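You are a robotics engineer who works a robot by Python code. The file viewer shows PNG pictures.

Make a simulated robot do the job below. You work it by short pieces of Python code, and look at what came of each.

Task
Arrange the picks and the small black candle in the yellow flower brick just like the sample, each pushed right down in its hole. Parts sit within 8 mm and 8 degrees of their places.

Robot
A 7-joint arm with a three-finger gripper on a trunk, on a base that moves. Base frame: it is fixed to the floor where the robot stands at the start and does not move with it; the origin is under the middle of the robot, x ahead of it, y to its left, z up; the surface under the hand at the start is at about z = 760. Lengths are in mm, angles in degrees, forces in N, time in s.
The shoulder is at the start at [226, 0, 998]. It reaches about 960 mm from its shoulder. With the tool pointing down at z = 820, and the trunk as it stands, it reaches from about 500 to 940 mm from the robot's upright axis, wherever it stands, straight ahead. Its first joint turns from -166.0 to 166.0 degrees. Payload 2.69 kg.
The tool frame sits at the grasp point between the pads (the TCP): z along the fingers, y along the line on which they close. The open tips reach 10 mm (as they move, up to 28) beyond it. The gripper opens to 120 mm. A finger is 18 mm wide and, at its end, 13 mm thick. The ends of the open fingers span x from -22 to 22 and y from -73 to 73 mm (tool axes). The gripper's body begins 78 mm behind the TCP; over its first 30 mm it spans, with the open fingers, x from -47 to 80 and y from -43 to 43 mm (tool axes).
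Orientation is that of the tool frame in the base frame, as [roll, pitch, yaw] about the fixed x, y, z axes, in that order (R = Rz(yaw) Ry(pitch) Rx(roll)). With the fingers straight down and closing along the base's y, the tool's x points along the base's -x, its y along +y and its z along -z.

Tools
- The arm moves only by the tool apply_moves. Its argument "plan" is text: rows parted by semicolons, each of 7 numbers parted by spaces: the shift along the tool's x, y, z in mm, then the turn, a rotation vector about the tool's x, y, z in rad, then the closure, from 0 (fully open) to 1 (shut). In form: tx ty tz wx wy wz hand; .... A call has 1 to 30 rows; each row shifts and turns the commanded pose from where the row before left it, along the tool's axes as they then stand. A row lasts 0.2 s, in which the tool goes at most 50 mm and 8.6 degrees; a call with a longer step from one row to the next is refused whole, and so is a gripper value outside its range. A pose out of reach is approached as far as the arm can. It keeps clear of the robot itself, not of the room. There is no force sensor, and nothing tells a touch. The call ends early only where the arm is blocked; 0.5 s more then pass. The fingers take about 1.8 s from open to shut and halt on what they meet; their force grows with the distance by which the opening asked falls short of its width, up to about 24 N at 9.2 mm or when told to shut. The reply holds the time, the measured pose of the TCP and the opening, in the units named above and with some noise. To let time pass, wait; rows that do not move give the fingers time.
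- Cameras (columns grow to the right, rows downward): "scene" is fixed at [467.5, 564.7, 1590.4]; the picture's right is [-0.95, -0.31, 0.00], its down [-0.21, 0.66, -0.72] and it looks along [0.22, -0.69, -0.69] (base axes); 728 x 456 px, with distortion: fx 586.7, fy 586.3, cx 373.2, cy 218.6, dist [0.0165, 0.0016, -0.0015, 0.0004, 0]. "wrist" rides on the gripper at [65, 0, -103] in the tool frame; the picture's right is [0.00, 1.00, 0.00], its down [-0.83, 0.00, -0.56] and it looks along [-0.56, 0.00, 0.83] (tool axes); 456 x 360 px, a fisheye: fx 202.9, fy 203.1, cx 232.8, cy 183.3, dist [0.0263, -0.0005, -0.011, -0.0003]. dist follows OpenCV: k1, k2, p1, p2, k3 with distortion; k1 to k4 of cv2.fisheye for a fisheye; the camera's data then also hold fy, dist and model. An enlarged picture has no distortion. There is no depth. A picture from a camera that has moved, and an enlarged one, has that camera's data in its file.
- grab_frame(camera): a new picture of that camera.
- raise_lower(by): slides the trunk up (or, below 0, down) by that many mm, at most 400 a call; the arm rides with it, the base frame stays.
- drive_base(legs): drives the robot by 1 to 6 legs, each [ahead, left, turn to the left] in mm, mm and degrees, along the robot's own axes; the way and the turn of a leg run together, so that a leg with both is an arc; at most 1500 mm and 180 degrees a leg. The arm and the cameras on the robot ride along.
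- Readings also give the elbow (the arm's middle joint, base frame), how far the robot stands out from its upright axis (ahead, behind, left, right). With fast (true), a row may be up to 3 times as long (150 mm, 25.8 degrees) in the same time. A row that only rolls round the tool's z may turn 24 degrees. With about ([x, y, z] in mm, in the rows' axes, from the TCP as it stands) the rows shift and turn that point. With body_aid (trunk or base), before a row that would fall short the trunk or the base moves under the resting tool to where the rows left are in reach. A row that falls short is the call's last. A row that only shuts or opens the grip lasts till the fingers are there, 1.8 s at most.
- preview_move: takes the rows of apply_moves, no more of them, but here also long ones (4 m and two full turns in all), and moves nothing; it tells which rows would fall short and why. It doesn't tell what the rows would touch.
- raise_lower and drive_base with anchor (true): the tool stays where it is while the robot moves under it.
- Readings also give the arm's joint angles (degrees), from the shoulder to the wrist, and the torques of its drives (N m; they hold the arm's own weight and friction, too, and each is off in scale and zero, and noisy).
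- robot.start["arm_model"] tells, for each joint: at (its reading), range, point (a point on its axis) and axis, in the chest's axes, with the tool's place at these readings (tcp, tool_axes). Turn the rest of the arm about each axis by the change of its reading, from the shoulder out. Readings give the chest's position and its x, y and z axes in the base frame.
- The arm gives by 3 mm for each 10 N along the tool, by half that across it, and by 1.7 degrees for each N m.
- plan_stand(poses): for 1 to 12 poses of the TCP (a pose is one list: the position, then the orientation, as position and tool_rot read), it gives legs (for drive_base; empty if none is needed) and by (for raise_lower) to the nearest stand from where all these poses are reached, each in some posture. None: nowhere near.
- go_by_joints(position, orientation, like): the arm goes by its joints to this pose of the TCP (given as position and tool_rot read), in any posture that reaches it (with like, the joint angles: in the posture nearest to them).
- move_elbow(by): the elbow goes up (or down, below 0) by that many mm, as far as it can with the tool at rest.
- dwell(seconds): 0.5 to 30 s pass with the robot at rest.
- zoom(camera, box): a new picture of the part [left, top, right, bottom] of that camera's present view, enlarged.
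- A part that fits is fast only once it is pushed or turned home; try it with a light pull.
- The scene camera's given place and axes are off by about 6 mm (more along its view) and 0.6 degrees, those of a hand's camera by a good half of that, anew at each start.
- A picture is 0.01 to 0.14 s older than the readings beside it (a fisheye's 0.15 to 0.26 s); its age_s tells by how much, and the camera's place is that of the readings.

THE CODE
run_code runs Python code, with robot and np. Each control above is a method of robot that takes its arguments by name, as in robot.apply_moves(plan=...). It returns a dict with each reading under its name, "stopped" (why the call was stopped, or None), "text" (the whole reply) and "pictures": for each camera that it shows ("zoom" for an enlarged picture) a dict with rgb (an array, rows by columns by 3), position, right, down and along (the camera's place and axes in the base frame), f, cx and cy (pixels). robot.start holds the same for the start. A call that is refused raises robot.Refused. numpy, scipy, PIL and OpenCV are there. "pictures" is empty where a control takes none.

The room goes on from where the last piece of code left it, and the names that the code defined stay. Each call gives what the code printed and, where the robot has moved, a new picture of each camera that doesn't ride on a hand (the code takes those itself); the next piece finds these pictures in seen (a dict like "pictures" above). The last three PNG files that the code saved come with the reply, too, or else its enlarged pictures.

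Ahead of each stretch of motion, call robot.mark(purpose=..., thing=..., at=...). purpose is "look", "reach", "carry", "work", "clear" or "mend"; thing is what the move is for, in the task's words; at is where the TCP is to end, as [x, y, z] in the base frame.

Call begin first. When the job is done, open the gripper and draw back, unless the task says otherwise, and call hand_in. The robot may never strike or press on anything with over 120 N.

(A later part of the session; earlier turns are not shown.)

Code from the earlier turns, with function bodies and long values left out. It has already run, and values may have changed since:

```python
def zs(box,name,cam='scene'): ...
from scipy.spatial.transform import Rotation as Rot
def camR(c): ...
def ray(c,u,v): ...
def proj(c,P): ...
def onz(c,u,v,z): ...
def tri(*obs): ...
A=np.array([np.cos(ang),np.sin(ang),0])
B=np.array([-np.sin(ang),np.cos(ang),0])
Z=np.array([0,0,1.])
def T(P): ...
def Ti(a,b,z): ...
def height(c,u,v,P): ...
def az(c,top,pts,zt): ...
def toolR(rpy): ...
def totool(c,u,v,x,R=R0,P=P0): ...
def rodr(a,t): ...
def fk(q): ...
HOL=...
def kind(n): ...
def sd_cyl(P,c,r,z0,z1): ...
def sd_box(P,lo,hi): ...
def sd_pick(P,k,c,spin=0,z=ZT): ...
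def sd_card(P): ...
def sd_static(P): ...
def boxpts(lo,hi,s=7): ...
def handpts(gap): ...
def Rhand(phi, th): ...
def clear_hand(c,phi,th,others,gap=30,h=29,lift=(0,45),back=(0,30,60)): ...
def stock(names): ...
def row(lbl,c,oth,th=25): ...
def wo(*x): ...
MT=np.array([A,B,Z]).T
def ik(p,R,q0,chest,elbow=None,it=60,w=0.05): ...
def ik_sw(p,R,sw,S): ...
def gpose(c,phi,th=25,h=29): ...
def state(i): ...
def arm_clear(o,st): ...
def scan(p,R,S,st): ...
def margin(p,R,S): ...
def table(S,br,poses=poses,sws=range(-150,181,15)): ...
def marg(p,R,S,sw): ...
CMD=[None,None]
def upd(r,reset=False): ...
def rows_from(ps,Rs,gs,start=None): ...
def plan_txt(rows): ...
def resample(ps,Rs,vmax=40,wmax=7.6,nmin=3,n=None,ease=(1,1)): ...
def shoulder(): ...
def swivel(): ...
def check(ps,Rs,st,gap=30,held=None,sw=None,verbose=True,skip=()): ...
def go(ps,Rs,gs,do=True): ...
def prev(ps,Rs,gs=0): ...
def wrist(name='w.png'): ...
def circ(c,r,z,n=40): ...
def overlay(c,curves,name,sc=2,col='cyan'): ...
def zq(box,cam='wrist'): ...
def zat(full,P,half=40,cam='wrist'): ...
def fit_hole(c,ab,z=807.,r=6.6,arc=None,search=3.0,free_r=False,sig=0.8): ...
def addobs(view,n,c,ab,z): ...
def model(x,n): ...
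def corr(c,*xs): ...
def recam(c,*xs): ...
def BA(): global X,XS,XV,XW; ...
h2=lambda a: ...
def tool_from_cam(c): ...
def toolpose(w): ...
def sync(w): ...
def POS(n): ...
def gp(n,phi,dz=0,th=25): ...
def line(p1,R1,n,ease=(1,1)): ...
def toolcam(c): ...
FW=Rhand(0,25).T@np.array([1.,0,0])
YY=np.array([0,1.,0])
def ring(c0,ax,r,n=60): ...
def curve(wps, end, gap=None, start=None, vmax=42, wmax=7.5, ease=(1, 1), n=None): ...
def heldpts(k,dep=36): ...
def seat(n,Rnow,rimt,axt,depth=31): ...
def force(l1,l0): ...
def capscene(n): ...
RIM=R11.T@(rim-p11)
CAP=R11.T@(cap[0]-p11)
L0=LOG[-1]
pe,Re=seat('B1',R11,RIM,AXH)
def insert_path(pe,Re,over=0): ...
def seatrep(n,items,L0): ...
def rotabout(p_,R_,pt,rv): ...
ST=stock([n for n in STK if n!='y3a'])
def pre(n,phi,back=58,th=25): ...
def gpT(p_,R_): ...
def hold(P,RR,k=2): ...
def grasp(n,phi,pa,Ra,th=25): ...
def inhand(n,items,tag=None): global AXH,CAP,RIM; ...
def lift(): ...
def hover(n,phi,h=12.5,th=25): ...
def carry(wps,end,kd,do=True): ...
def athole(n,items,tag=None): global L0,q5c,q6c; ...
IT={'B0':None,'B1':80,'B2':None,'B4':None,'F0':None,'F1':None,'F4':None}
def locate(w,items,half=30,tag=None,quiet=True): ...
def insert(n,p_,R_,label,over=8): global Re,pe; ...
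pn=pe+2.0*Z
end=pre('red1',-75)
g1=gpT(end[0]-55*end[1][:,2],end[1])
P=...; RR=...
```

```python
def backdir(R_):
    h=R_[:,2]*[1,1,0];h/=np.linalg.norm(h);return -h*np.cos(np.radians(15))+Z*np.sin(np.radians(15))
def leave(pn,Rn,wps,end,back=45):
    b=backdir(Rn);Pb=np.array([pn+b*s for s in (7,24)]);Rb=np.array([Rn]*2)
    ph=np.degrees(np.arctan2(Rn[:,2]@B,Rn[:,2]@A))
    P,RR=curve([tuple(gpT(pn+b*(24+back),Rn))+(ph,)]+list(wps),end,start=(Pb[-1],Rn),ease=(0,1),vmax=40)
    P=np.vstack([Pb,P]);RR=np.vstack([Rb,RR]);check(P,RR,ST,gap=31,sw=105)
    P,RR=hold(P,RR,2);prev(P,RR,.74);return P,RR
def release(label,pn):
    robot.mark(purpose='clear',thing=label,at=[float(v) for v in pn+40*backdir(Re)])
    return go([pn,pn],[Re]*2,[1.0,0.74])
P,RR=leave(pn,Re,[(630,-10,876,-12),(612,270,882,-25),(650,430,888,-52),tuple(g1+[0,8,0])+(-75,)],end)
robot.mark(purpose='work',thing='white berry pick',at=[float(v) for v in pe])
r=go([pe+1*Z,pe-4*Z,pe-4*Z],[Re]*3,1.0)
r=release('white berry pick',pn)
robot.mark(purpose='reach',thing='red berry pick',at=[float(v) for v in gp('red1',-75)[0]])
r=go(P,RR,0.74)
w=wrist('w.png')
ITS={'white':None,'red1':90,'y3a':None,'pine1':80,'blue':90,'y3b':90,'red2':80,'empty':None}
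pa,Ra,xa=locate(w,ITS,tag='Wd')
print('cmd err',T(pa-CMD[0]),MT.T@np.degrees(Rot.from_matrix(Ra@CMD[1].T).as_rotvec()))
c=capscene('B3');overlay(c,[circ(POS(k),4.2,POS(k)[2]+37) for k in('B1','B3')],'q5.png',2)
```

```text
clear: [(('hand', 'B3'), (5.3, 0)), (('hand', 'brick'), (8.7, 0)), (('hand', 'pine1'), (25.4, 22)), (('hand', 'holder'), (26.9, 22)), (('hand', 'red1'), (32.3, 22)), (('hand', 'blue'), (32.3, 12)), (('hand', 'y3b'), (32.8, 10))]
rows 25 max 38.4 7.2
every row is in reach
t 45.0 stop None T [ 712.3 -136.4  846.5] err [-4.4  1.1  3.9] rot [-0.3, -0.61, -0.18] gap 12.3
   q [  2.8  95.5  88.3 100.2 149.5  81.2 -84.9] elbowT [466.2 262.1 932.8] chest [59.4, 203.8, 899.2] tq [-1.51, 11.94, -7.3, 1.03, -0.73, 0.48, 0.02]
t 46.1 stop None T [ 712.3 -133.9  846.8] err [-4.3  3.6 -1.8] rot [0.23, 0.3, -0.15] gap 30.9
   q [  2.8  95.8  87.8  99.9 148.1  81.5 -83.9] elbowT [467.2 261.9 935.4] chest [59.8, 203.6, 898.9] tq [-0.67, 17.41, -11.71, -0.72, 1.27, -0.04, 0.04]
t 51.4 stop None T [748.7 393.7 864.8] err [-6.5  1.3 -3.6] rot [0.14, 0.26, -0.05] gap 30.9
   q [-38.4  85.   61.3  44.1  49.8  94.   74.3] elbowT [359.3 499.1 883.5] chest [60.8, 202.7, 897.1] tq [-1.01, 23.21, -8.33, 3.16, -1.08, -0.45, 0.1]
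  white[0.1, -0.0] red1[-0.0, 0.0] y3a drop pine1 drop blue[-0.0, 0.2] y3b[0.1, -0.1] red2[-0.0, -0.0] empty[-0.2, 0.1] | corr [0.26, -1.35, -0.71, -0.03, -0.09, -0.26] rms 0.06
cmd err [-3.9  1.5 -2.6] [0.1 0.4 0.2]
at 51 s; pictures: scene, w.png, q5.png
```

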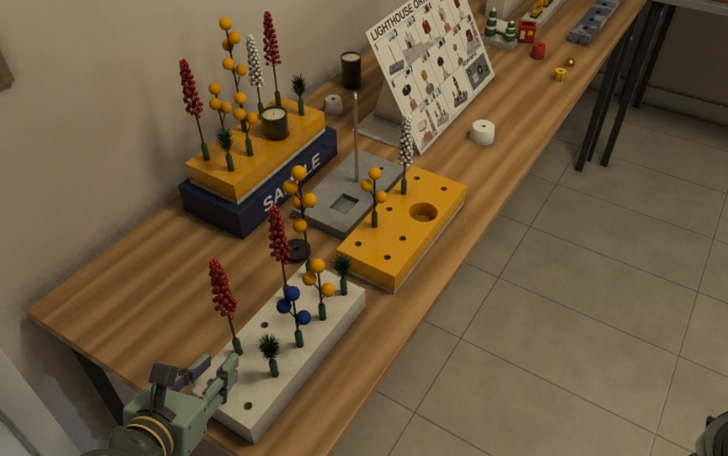

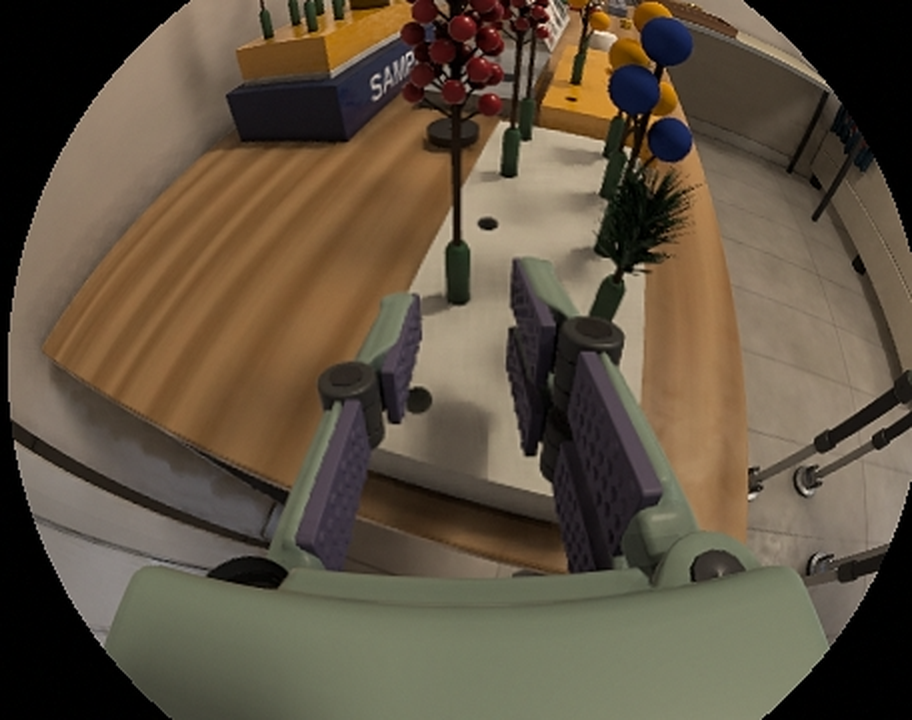

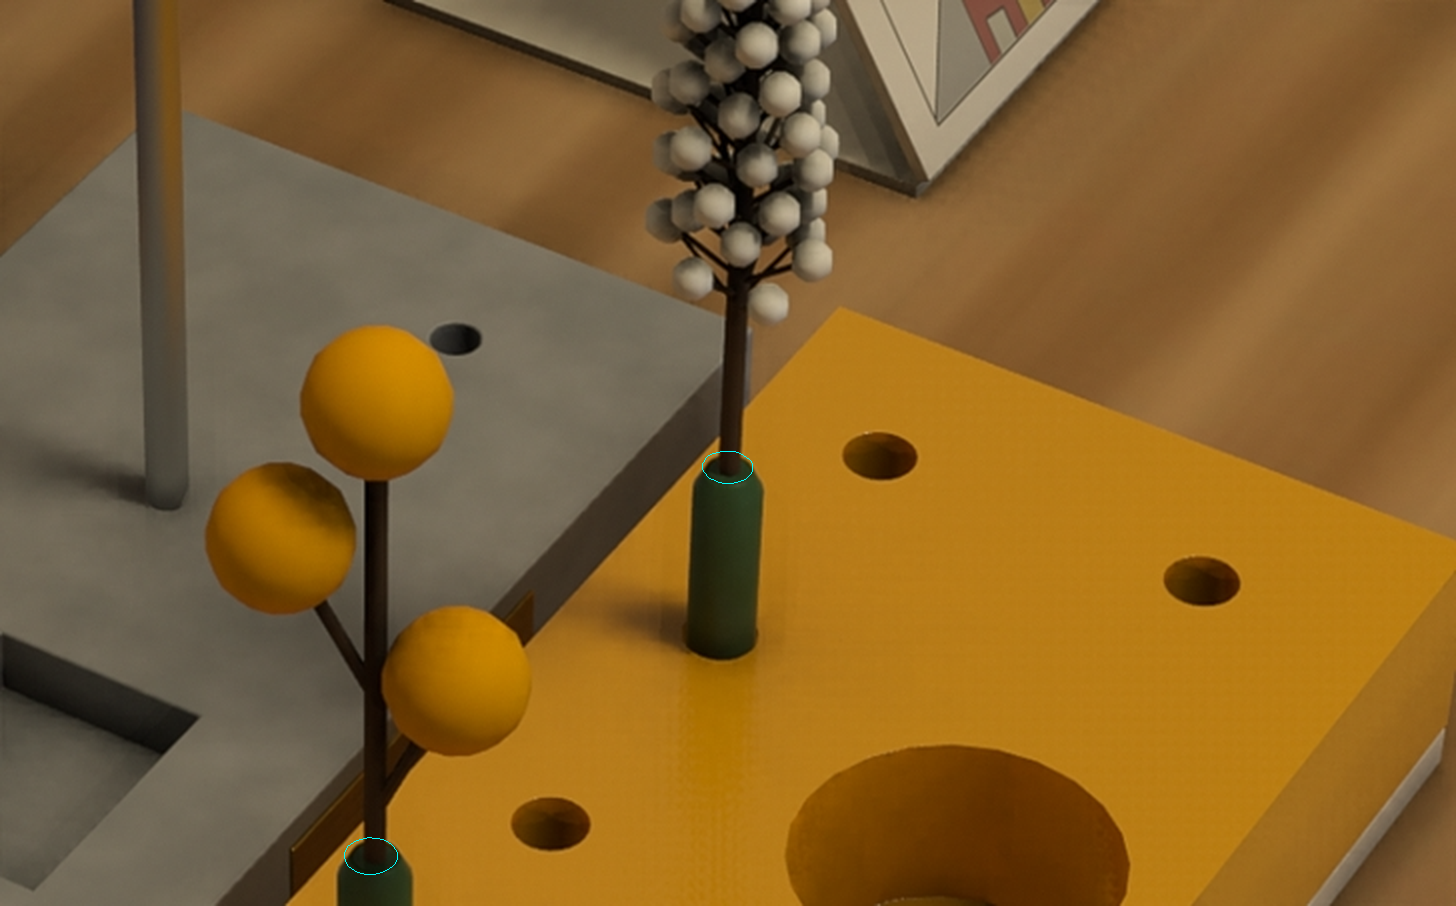

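```python
r=grasp('red1',-75,pa,Ra)
pb,Rb=inhand('red1',{'white':None,'blue':90,'y3b':90,'empty':None,'red2':80,'pine1':80,'y3a':None,'y5':80},'We')
del ST['red1']
g0=gpT(CMD[0],CMD[1]);d_=Rhand(-75,0)[:,2]
end=hover('B4',0)
P,RR=carry([tuple(g0-75*d_+[0,0,64])+(-75,),(645,425,900,-55),(612,290,900,-28),(622,60,900,-10),(650,-185,900,0)],end,'red')
for p_,R_ in zip(P[::2],RR[::2]): print(gpT(p_,R_),ik_sw(p_,R_,90,shoulder())[0][0])
```

```text
t 54.1 stop None T [767.2 341.6 844.1] err [-1.7  0.   1.7] rot [-0.14, -0.25, -0.05] gap 11.9
   q [-36.9  81.7  62.3  50.8  51.4  87.2  71.9] elbowT [367.8 488.5 860.3] chest [60.8, 202.8, 897.1] tq [-1.04, 22.03, -8.55, 3.24, -1.05, -0.62, 0.05]
  white[-0.0, -0.0] blue[-0.1, 0.0] y3b[0.0, 0.0] empty drop red2[0.1, -0.0] pine1[0.0, 0.0] y3a drop y5 drop | corr [0.63, -0.28, 0.0, -0.07, 0.03, -0.08] rms 0.03
cmd err [ 0.6 -0.5  1.1] [-0.1 -0.   0.1]
rim,cap in tool [-52.7   0.5  44.2] [ 8.1  0.5 16. ]
clear: [(('held', 'brick'), (9.0, 22)), (('hand', 'B3'), (14.4, 21)), (('held', 'holder'), (17.5, 0)), (('held', 'B3'), (20.5, 21)), (('hand', 'pine1'), (27.5, 1))]
rows 30 max 41.4 7.4
every row is in reach
[773.6 323.6 837.7] [-39.5  93.7  88.3  50.3  24.4  80.1  81.2]
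[773.6 323.6 863.7] [-39.   95.7  87.4  49.1  23.8  81.5  79.6]
[773.6 323.6 887.7] [-38.3  97.6  86.6  47.6  23.1  82.9  78.2]
[758.8 361.8 892.9] [-41.1  98.   86.6  46.1  22.5  86.   79.3]
[697.8 411.  898.9] [-60.2  98.2  84.3  69.3  23.3  74.   72.8]
[643.1 392.5 899.9] [-78.2  97.9  80.6  98.9  31.3  51.7  56.1]
[622.  323.8 900. ] [-83.8  97.5  76.1 122.4  62.5  33.4  15.2]
[616.  244.2 900. ] [-76.3  97.1  72.  136.2 106.8  39.4 -38.5]
[617.5 163.5 900. ] [-58.9  96.9  70.  140.9 126.3  60.7 -65.4]
[622.4  82.5 900. ] [-37.6  97.   71.1 138.3 134.6  81.6 -77.9]
[629.3   1.3 900. ] [-18.1  97.3  74.1 129.9 139.6  95.6 -84.2]
[638.4 -79.9 899.9] [ -1.5  97.6  77.3 117.6 143.4 102.5 -87. ]
[ 666.5 -156.   895.4] [ 12.1  97.6  80.8 100.7 146.8 101.8 -86.7]
[ 724.1 -195.   882.9] [ 19.1  96.8  83.8  84.1 149.2  93.7 -83.7]
[ 734.  -196.9  880.7] [ 19.6  96.7  84.1  82.1 149.4  92.2 -83.2]
at 54 s; pictures: scene, q6.png
```

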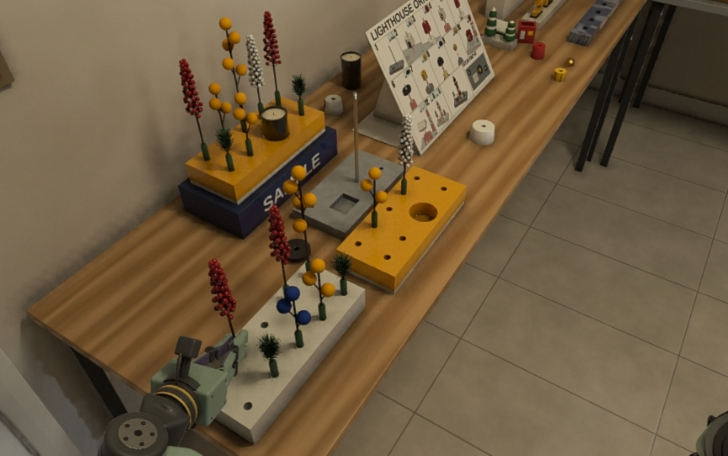

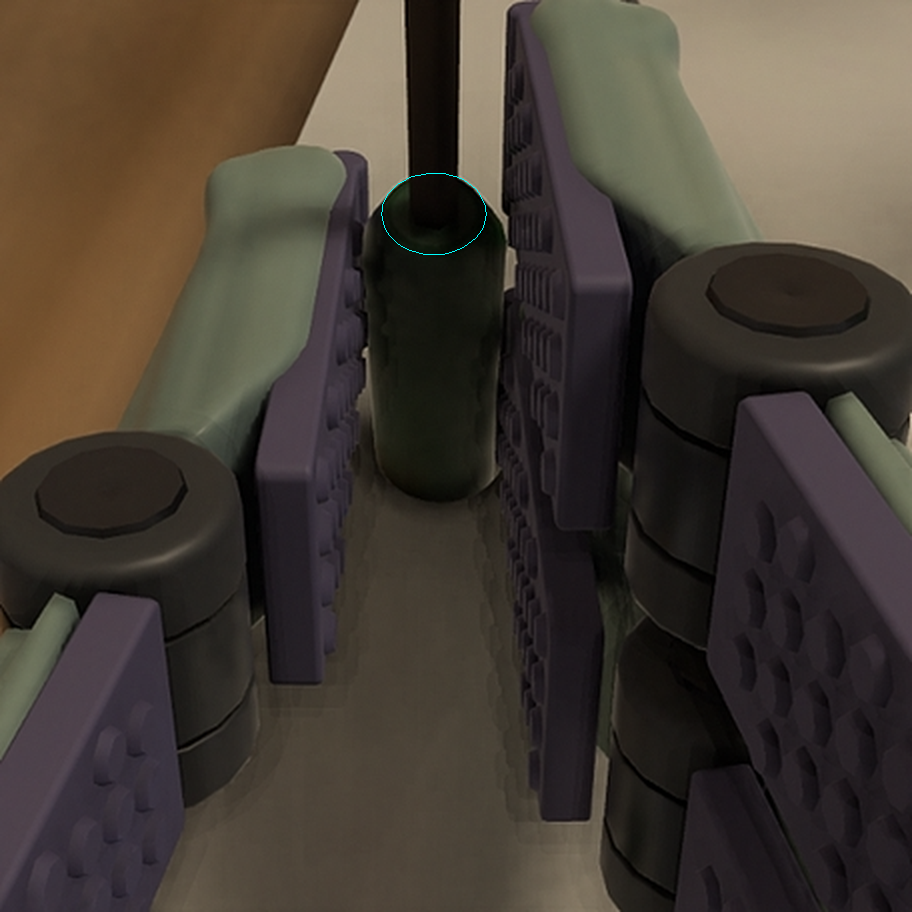

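```python
end=hover('B4',-3)
P,RR=carry([tuple(g0-75*d_+[0,0,64])+(-75,),(645,425,900,-55),(612,290,900,-28),(622,60,900,-12),(640,-205,900,-3)],end,'red')
robot.mark(purpose='carry',thing='red berry pick',at=[float(v) for v in gp('B4',-3)[0]])
r=go(P,RR,1.0)
IT={'B0':None,'B1':80,'B2':None,'B3':80,'F0':None,'F1':None,'F4':None,'C':None}
pc_,Rc_=athole('B4',IT,'Wf')
```

```text
clear: [(('held', 'brick'), (9.0, 23)), (('hand', 'B3'), (16.3, 23)), (('held', 'holder'), (17.4, 0)), (('held', 'B3'), (20.8, 23)), (('hand', 'pine1'), (27.7, 1))]
rows 31 max 40.1 7.2
every row is in reach
t 60.3 stop None T [ 713.6 -196.2  890.3] err [-1.8 -0.3  1. ] rot [0.04, -0.47, -0.31] gap 11.9
   q [ 17.2 106.1  94.2  84.6 139.3  84.4 -89.6] elbowT [450.1 173.8 994.3] chest [60.9, 202.8, 897.4] tq [-0.93, 19.54, -10.85, -1.42, 1.48, -0.01, 0.0]
t 60.6 stop None T [ 713.4 -196.1  890.3] err [-2.  -0.1  1. ] rot [0.04, -0.47, -0.31] gap 11.9
   q [ 17.2 106.1  94.2  84.7 139.3  84.4 -89.7] elbowT [450.1 173.8 994.3] chest [60.8, 202.8, 897.4] tq [-1.26, 19.42, -10.49, -1.62, 1.4, 0.14, 0.05]
  B0[-0.0, 0.0] B1[0.0, -0.0] B2[0.0, -0.0] B3[-0.0, 0.1] F0 drop F1[0.0, -0.0] F4[-0.0, -0.0] C drop | corr [2.56, -1.53, 0.36, -0.03, -0.03, -0.05] rms 0.03
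rim [ 1.1 -2.7 14.5] cap [ 0.6 -2.6 81.5] cmd err [ 0.6 -2.6  1.8] [-0.1 -0.5 -0.2]
at 61 s; pictures: scene, q6.png, q5.png
```

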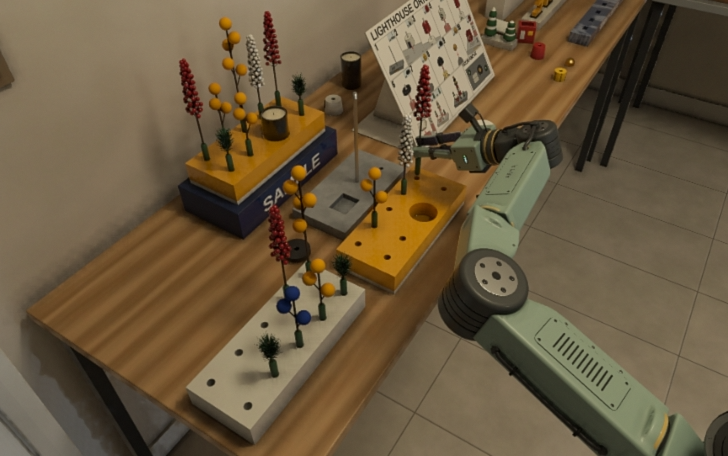

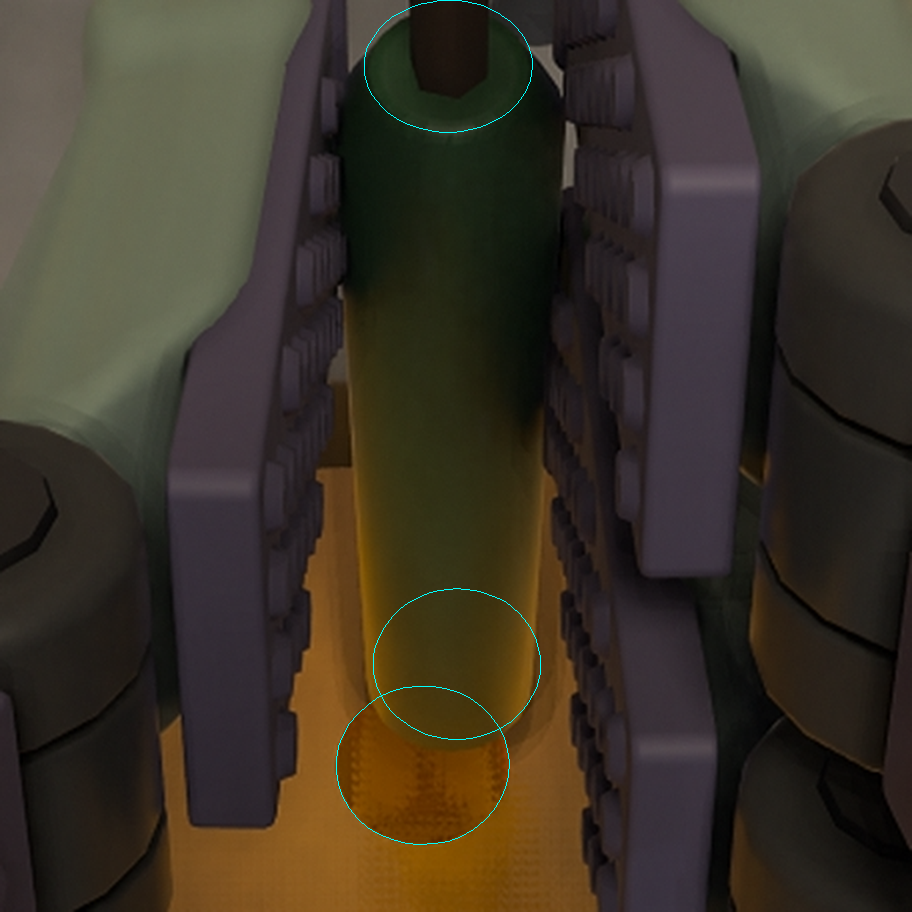

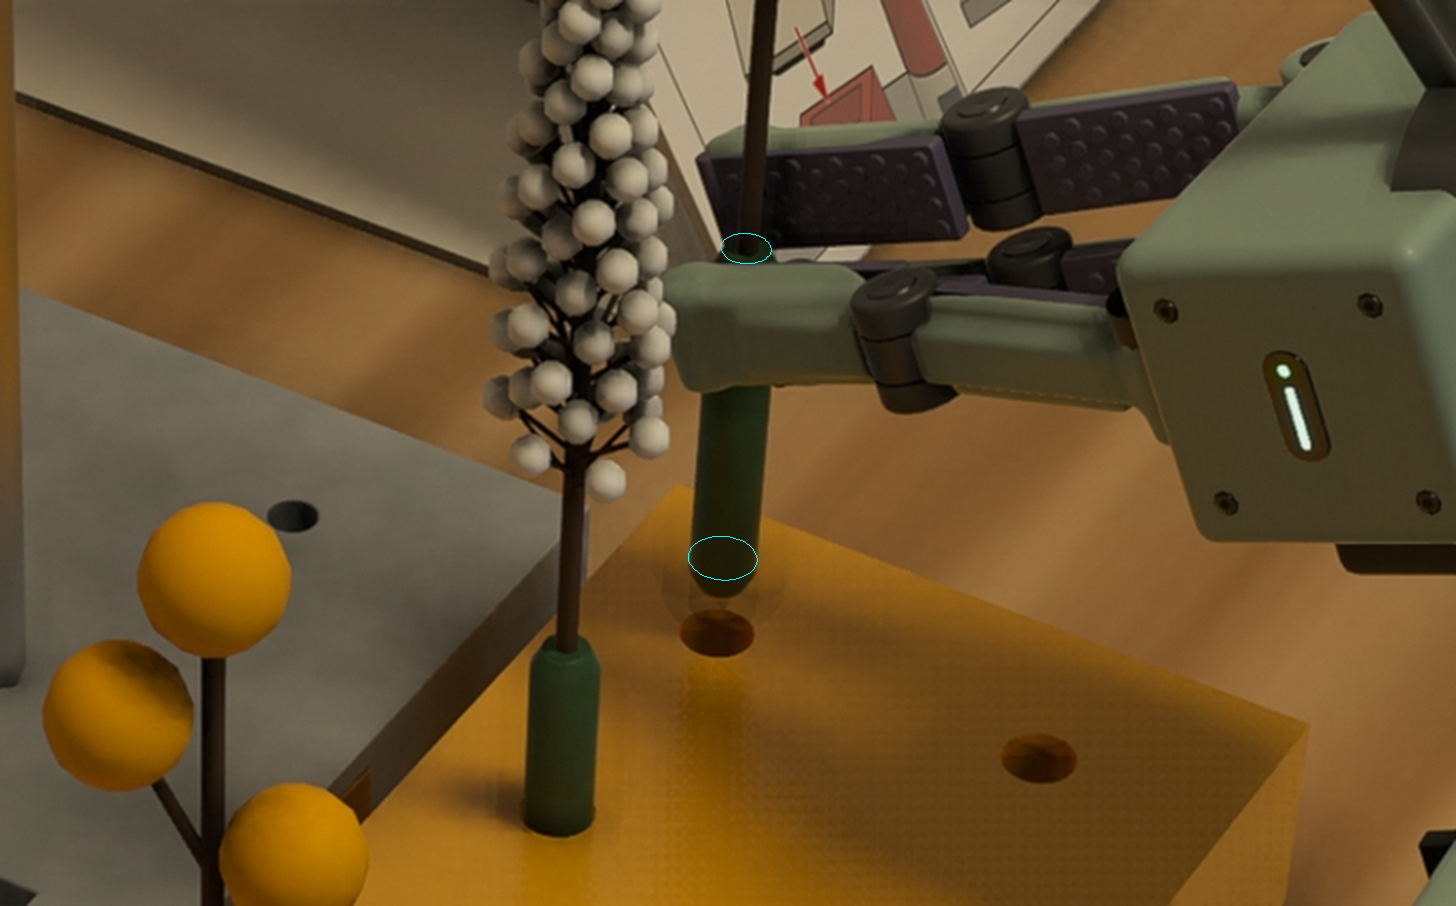

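```python
RIM=RIM+np.array([0,-0.35,0])-0.5*FW;AXH=(CAP-RIM)/np.linalg.norm(CAP-RIM)
r=insert('B4',pc_,Rc_,'red berry pick',over=6)
pd_,Rd_=seatrep('B4',IT,L0)
ST['B4']=('red',HOL['B4'],0)
pn=pe+2.5*Z
end=pre('pine2',-5);g1=gpT(end[0]-45*end[1][:,2],end[1])
P,RR=leave(pn,Re,[(622,-50,872,-4),tuple(g1+[8,-8,0])+(-5,)],end)
for p_,R_ in zip(P[::2],RR[::2]): print(gpT(p_,R_),ik_sw(p_,R_,90,shoulder())[0][0])
```

```text
t 62.7 stop None T [ 711.8 -193.4  847. ] err [-3.6  2.6  6.8] rot [-0.07, -0.33, -0.17] gap 11.9
   q [ 16.6 102.6  96.8  87.  143.3  84.  -93.8] elbowT [459.4 176.8 970.5] chest [59.3, 203.8, 897.7] tq [-0.51, 12.12, -5.93, -0.19, -0.8, -0.07, -0.06]
  B0[-0.0, 0.0] B1[-0.0, 0.0] B2[0.0, -0.0] B3[0.0, 0.0] F0[0.0, -0.1] F1[-0.0, 0.0] F4[-0.1, -0.0] C[0.1, 0.0] | corr [2.04, -1.15, 0.94, -0.02, 0.02, 0.06] rms 0.04
cap [-0.9  0.5 37.1] rim [ -0.4   0.2 -29.9] cmd err [-0.9  0.5  6.5] rot [-0.2 -0.4  0.1]
force (array([  0.3,  -0.6, -10.7]), array([ 0.5, -0.4,  0.6,  0.2,  0.2,  0.1, -0.1]))
clear: [(('hand', 'brick'), (9.0, 0)), (('hand', 'B4'), (9.4, 0)), (('hand', 'B3'), (18.2, 0)), (('hand', 'pine2'), (22.1, 12)), (('hand', 'y3b'), (31.7, 12))]
rows 15 max 39.0 0.2
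every row is in reach
[ 727.3 -196.6  842. ] [ 17.   93.6  86.5  86.9 152.   89.5 -85.6]
[ 677.1 -180.6  855.6] [ 14.3  94.6  84.7  97.5 150.5  97.3 -88.1]
[ 642.  -112.9  865.9] [  4.   95.2  82.1 113.3 147.9 102.4 -89.8]
[625.4 -37.1 871.5] [ -8.4  95.4  79.3 125.8 145.2 102.4 -89.7]
[617.6  40.2 875.2] [-22.7  95.5  76.6 135.3 142.3  97.9 -87.6]
[622.5 117.3 872.9] [-38.7  95.2  75.4 140.5 140.1  87.7 -83.2]
[645.4 142.8 859.7] [-43.4  94.4  78.2 138.4 142.   80.9 -80.7]
[645.4 142.8 859.7] [-43.4  94.4  78.2 138.4 142.   80.9 -80.7]
at 63 s; pictures: scene, q6.png, q5.png
```

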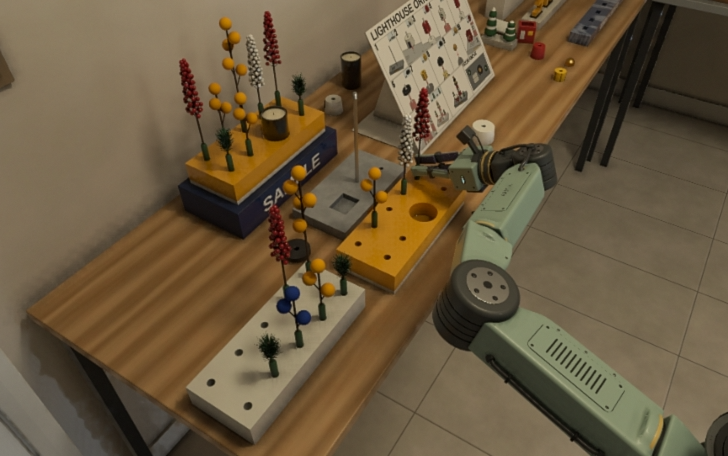

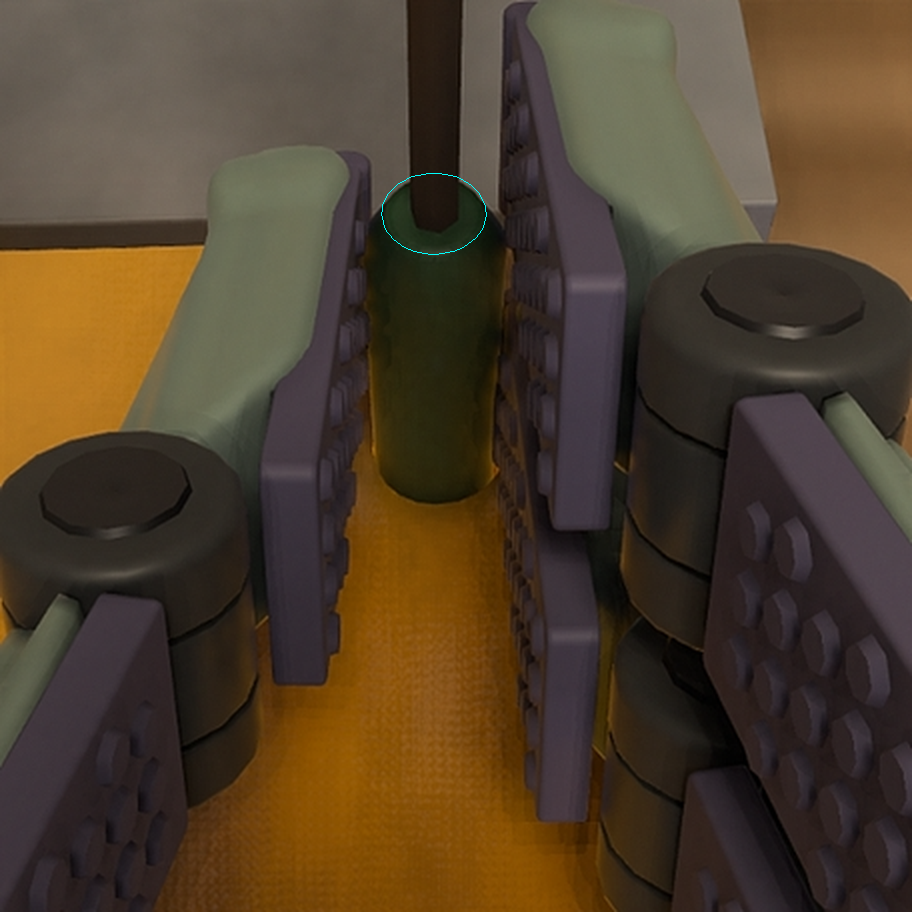

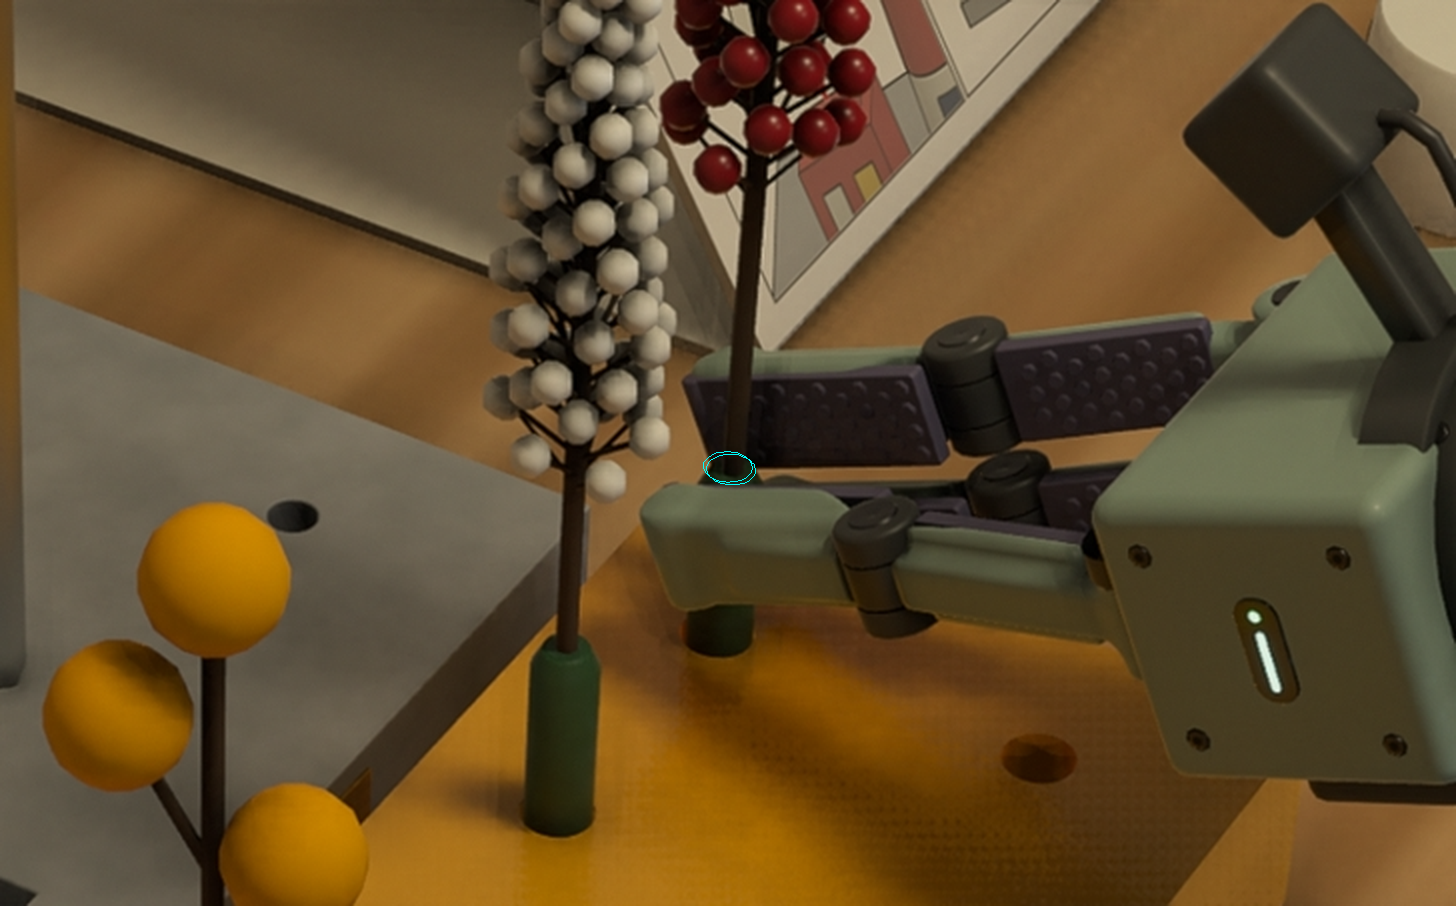

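```python
r=release('red berry pick',pn)
robot.mark(purpose='reach',thing='pine pick',at=[float(v) for v in gp('pine2',-5)[0]])
r=go(P,RR,0.74)
w=wrist('w.png')
ITS={'white':None,'red1':None,'y3a':None,'pine1':80,'blue':90,'y3b':90,'red2':80,'empty':None,'pine2':90,'y5':80}
pa,Ra,xa=locate(w,ITS,tag='Wg')
print('cmd err',T(pa-CMD[0]),MT.T@np.degrees(Rot.from_matrix(Ra@CMD[1].T).as_rotvec()))
q=recam(zq([190,60,280,170]),XW,xa);overlay(q,[MT@POS('pine2')+k*Z for k in (0,36,45,50,55,60,70,100)],'q6.png')
c=capscene('B4');overlay(c,[circ(POS(k),4.2,POS(k)[2]+37) for k in('B4','B3')],'q5.png',2)
```

```text
t 63.6 stop None T [ 712.8 -194.4  847.3] err [-2.6  1.6 -1.4] rot [0.14, 0.26, -0.01] gap 31.0
   q [ 16.7 102.7  96.5  86.5 142.5  83.9 -93.1] elbowT [455.3 175.7 973.6] chest [59.8, 203.4, 897.3] tq [-1.12, 19.43, -10.78, -1.57, 1.36, 0.23, 0.04]
t 67.0 stop None T [622.3 146.3 869. ] err [-4.5  1.8  0.6] rot [0.05, 0.1, -0.01] gap 31.0
   q [-45.9 102.3  80.8 139.2 139.9  75.8 -87.1] elbowT [321.6 513.7 981.7] chest [61.1, 203.6, 898.9] tq [-0.85, 11.6, -10.07, -1.43, 1.29, 0.17, -0.02]
  white[-0.0, -0.0] red1[0.0, 0.0] y3a[0.0, -0.0] pine1[0.1, 0.1] blue[-0.0, -0.0] y3b[-0.0, -0.0] red2[0.1, 0.1] empty[-0.1, -0.1] pine2[0.0, -0.0] y5 drop | corr [-0.63, -0.64, 0.57, 0.02, 0.03, -0.08] rms 0.03
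cmd err [-0.5  2.5  0.7] [-0.2  0.2  0.1]
at 67 s; pictures: scene, w.png, q6.png, q5.png
```

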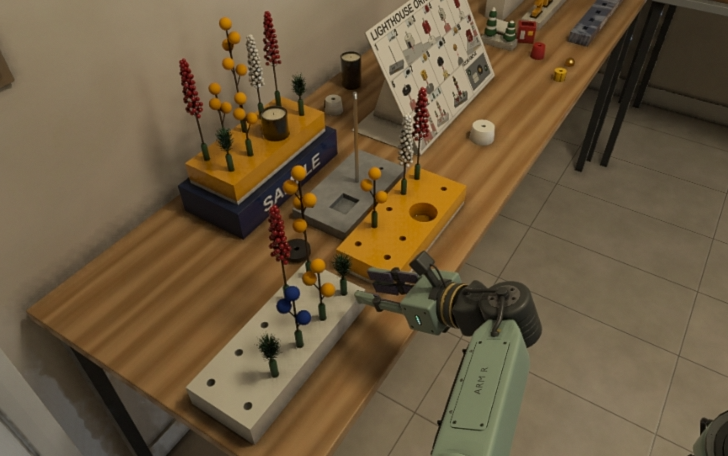

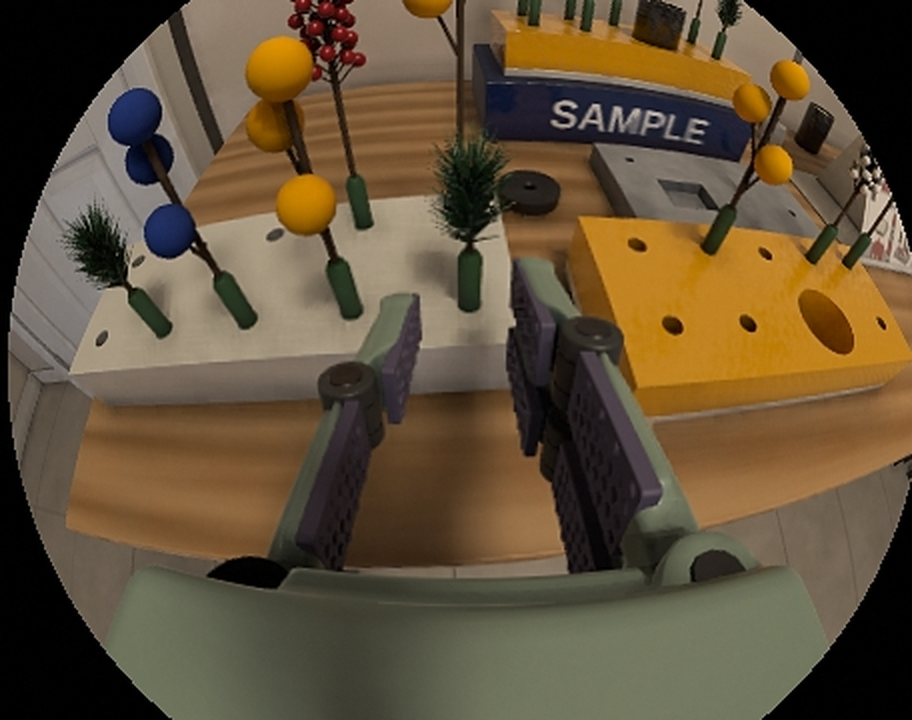

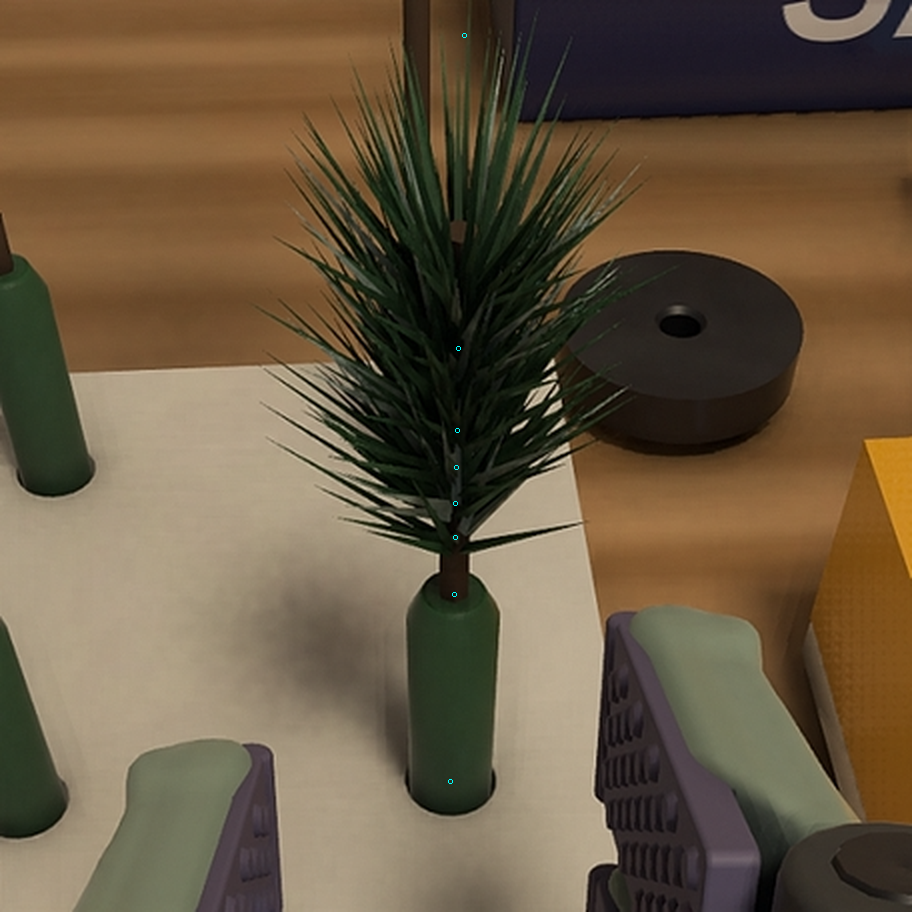

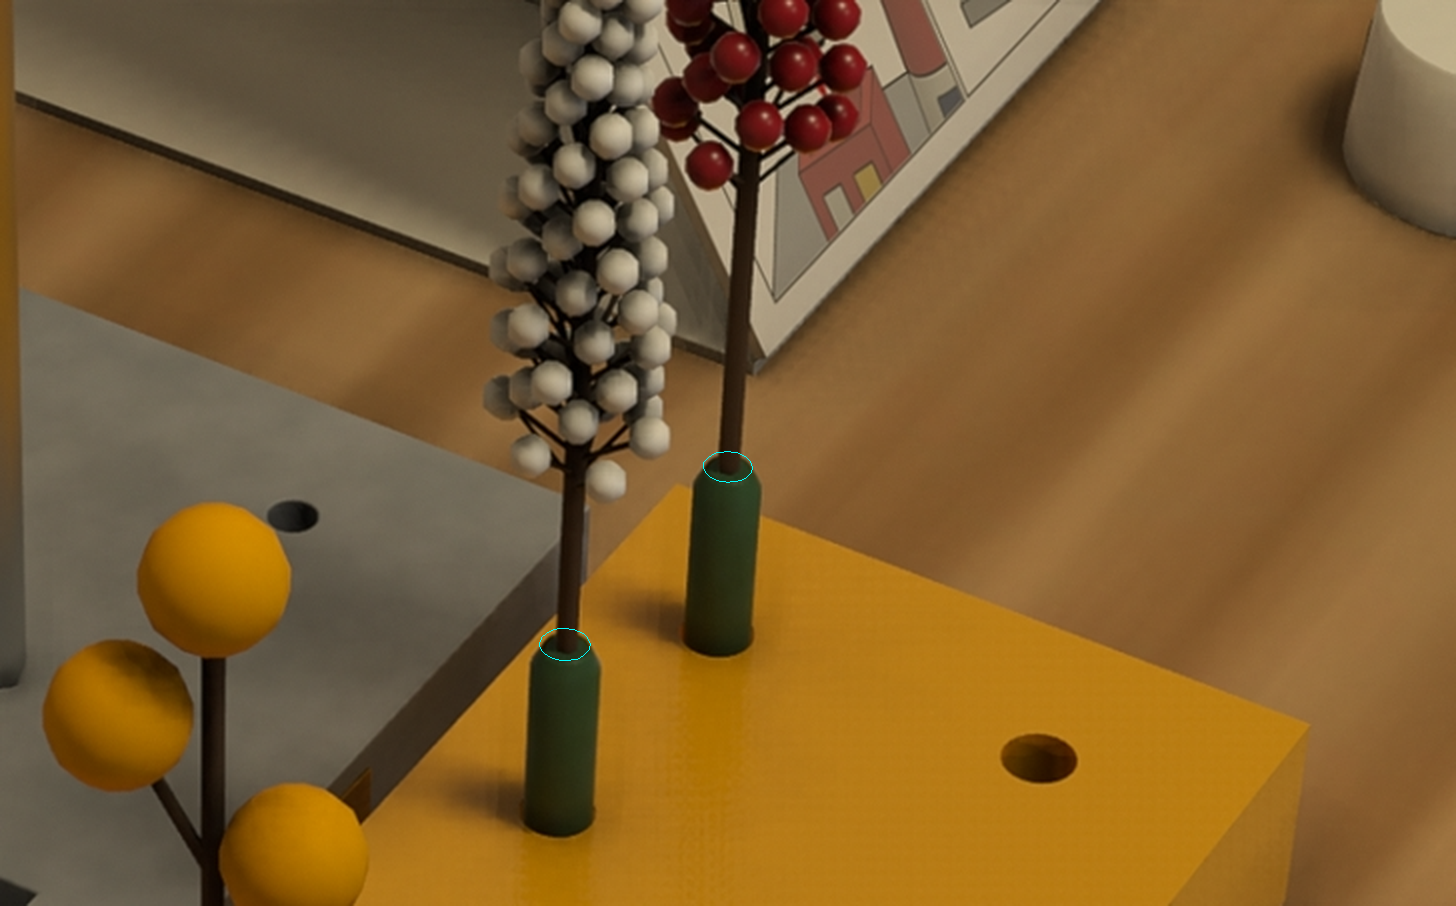

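```python
def grasp(n,phi,pa,Ra,th=25,dz=-0.5,gs=(.74,.74,.74,.74,.74,.82,1.0)):
    CMD[0],CMD[1]=pa,Ra;pg,Rg=gp(n,phi,dz=dz,th=th)
    P,RR=line(pg,Rg,5);P,RR=hold(P,RR,2)
    return go(P,RR,list(gs))
r=grasp('pine2',-5,pa,Ra,th=19,gs=(.70,.67,.67,.67,.70,.80,1.0))
pb,Rb=inhand('pine2',{k:v for k,v in ITS.items() if k!='pine2'},'Wh')
c=capscene('pine2');overlay(c,[MT@POS('pine2')+k*Z for k in (0,36,84)],'q5.png',2)
```

```text
t 69.7 stop None T [676.4 139.5 841.3] err [-2.  -0.4  1.4] rot [0.35, -0.13, -0.06] gap 12.2
   q [-41.4  97.4  90.3 132.7 156.5  72.5 -89.2] elbowT [347.2 501.5 947.1] chest [61.2, 203.5, 899.0] tq [-1.43, 12.5, -10.64, -0.46, 1.33, 0.49, 0.07]
  white[0.0, 0.1] red1[-0.1, -0.2] y3a drop pine1[0.1, 0.1] blue[-0.1, -0.1] y3b[-0.1, -0.0] red2[0.0, 0.0] empty[0.0, 0.0] y5 drop | corr [-0.7, -2.19, 1.11, 0.02, 0.05, -0.06] rms 0.03
cmd err [0.7 0.2 0.1] [ 0.1 -0.1  0.1]
rim,cap in tool [-53.4   0.5  38.1] [10.   0.3 16.3]
at 70 s; pictures: scene, q6.png, q5.png
```

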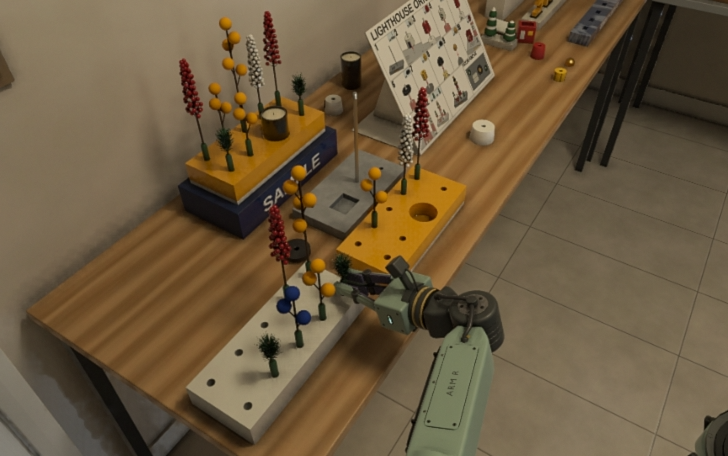

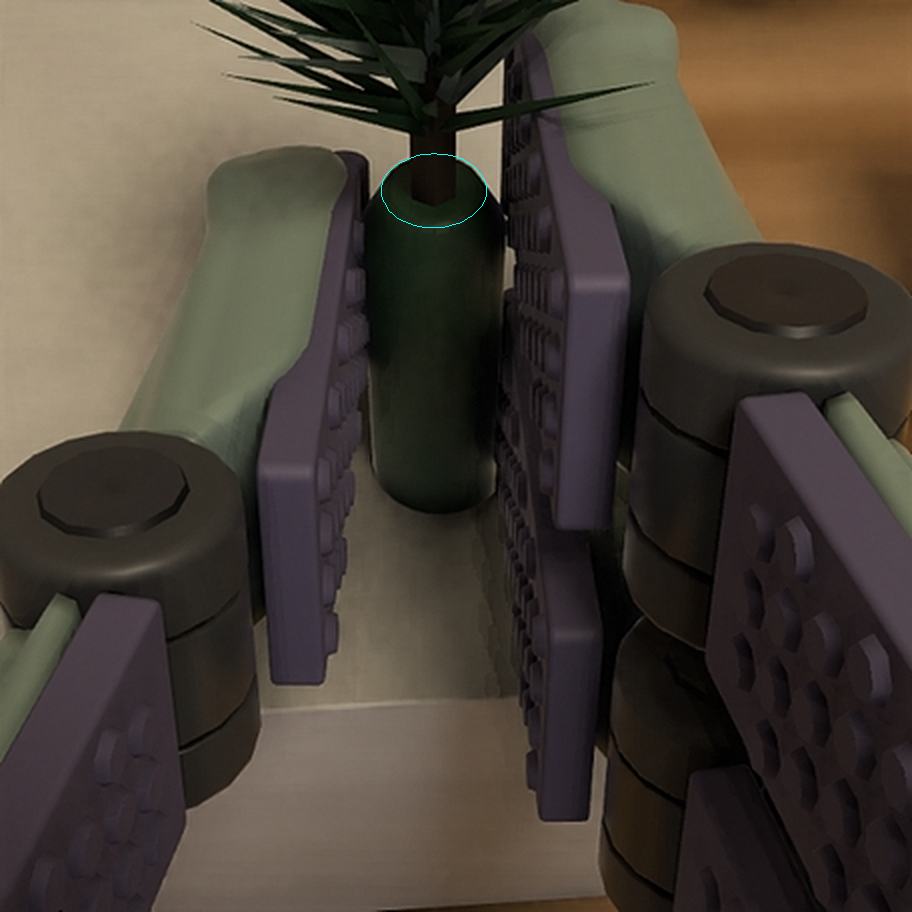

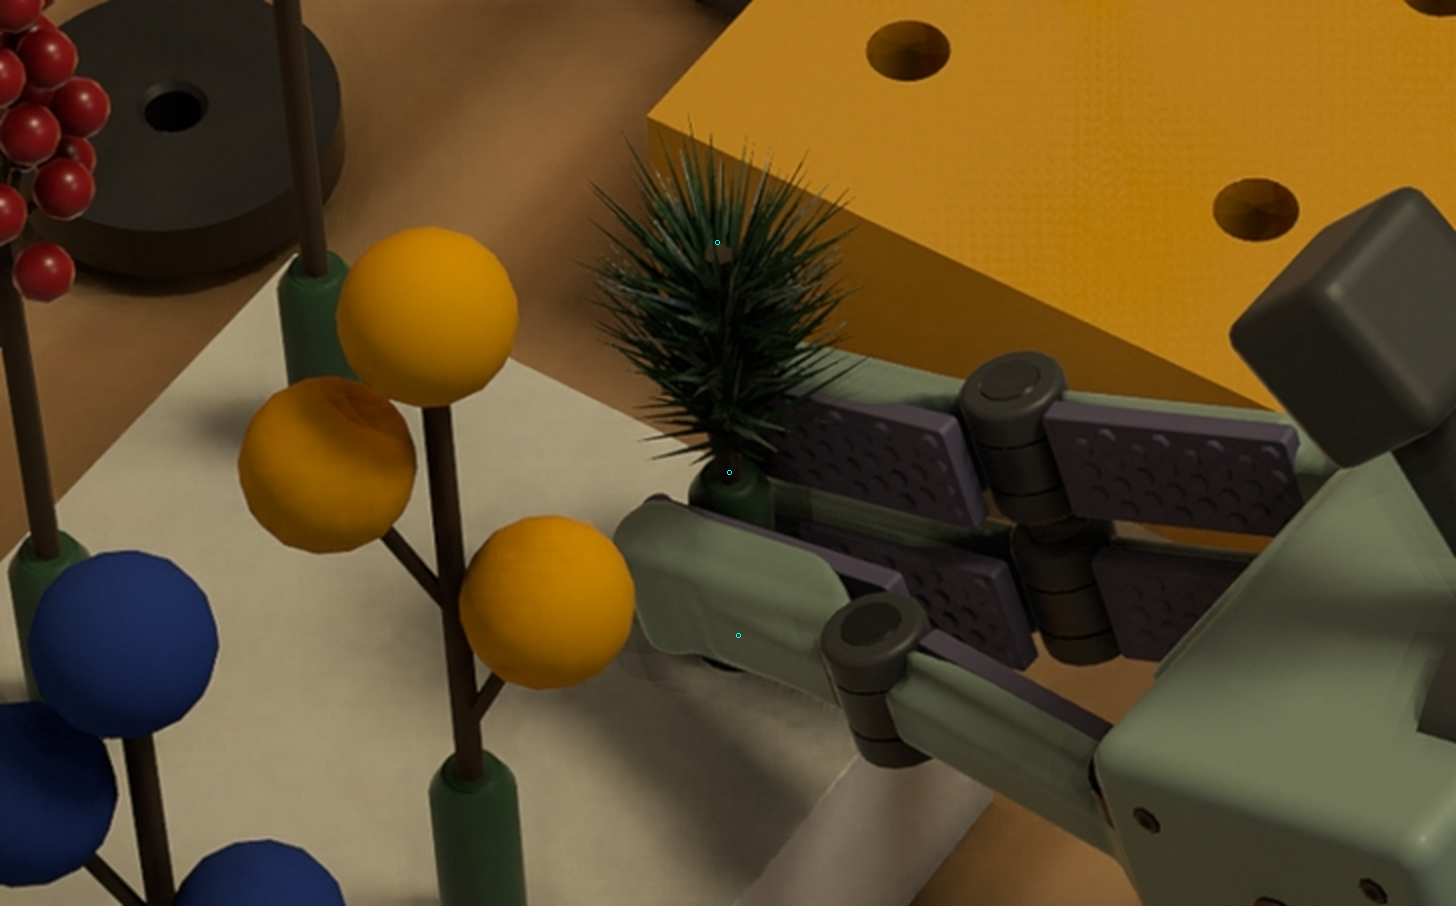

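```python
del ST['pine2']
def heldpts(k):
    top={'red':211,'white':189,'pine':101,'y3':140,'y5':233}[k];lo={'red':93,'white':66,'pine':48,'y3':68,'y5':113}[k];rr={'red':20,'white':20,'pine':22,'y3':26.5,'y5':26.5}[k]
    u=np.cross(AXH,YY);u/=np.linalg.norm(u);v=np.cross(AXH,u);P=[]
    for z_ in np.arange(-36,top+1,5.):
        r_=6 if z_<=35 else (2 if z_<lo else rr)
        P+=[RIM+(z_+31)*AXH+r_*(np.cos(a)*u+np.sin(a)*v) for a in np.linspace(0,2*np.pi,12,endpoint=False)]
    return np.array(P)
end=hover('F4',-8,th=19)
P,RR=carry([(655,70,900),(640,-130,898)],end,'pine')
for p_,R_ in zip(P[::2],RR[::2]): print(gpT(p_,R_),ik_sw(p_,R_,80,shoulder())[0][0])
robot.mark(purpose='carry',thing='pine pick',at=[float(v) for v in gp('F4',-8,th=19)[0]])
r=go(P,RR,1.0)
IT={'B0':None,'B1':80,'B2':None,'B3':80,'B4':80,'F0':None,'F1':None,'C':None}
pc_,Rc_=athole('F4',IT,'Wi')
```

```text
clear: [(('held', 'brick'), (7.9, 10)), (('held', 'holder'), (17.4, 0)), (('held', 'B4'), (21.5, 10)), (('hand', 'B4'), (30.2, 10)), (('held', 'y5'), (34.5, 0))]
rows 18 max 38.6 0.4
every row is in reach
[697.8 138.3 837.2] [-41.  100.6  90.8 132.5 155.2  71.2 -91.9]
[697.8 138.3 863.2] [-41.6 102.2  87.  132.  150.8  71.1 -89.8]
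[697.8 138.3 887.2] [-42.  103.7  83.5 131.3 146.8  71.  -87.9]
[679.6 104.4 892.5] [-37.1 104.   82.3 132.7 145.9  76.8 -89.5]
[656.   31.  898.2] [-24.3 104.4  81.9 131.1 145.   87.1 -92.5]
[646.5 -45.7 898.7] [-10.4 104.3  83.7 124.5 145.5  93.6 -94.2]
[ 649.8 -122.8  893.4] [  2.5 103.7  86.9 114.2 146.9  95.2 -94.5]
[ 667.  -187.1  881.5] [ 12.2 102.4  90.4 102.5 148.8  92.2 -93.6]
[ 670.8 -195.7  879.1] [ 13.5 102.2  90.9 100.6 149.1  91.5 -93.3]
t 73.3 stop None T [ 647.5 -192.3  885.1] err [-4.   0.8 -0.7] rot [0.28, 0.11, -0.11] gap 12.2
   q [ 13.  104.9  92.9 101.1 146.6  90.2 -95.3] elbowT [458.  198.2 987.3] chest [60.3, 203.3, 897.6] tq [-1.03, 16.65, -11.24, -1.19, 1.54, 0.24, -0.04]
  B0[-0.0, -0.1] B1[0.0, 0.0] B2[0.0, 0.0] B3[-0.1, -0.0] B4 drop F0[-0.0, -0.0] F1[-0.0, 0.0] C[-0.0, -0.0] | corr [1.41, -2.88, -0.27, 0.04, -0.04, -0.02] rms 0.02
rim [-0.9 -0.6 10.9] cap [-0.7 -0.7 77.9] cmd err [-0.7 -0.7 -1.6] [ 0.1  0.2 -0.1]
at 73 s; pictures: scene, q6.png, q5.png
```

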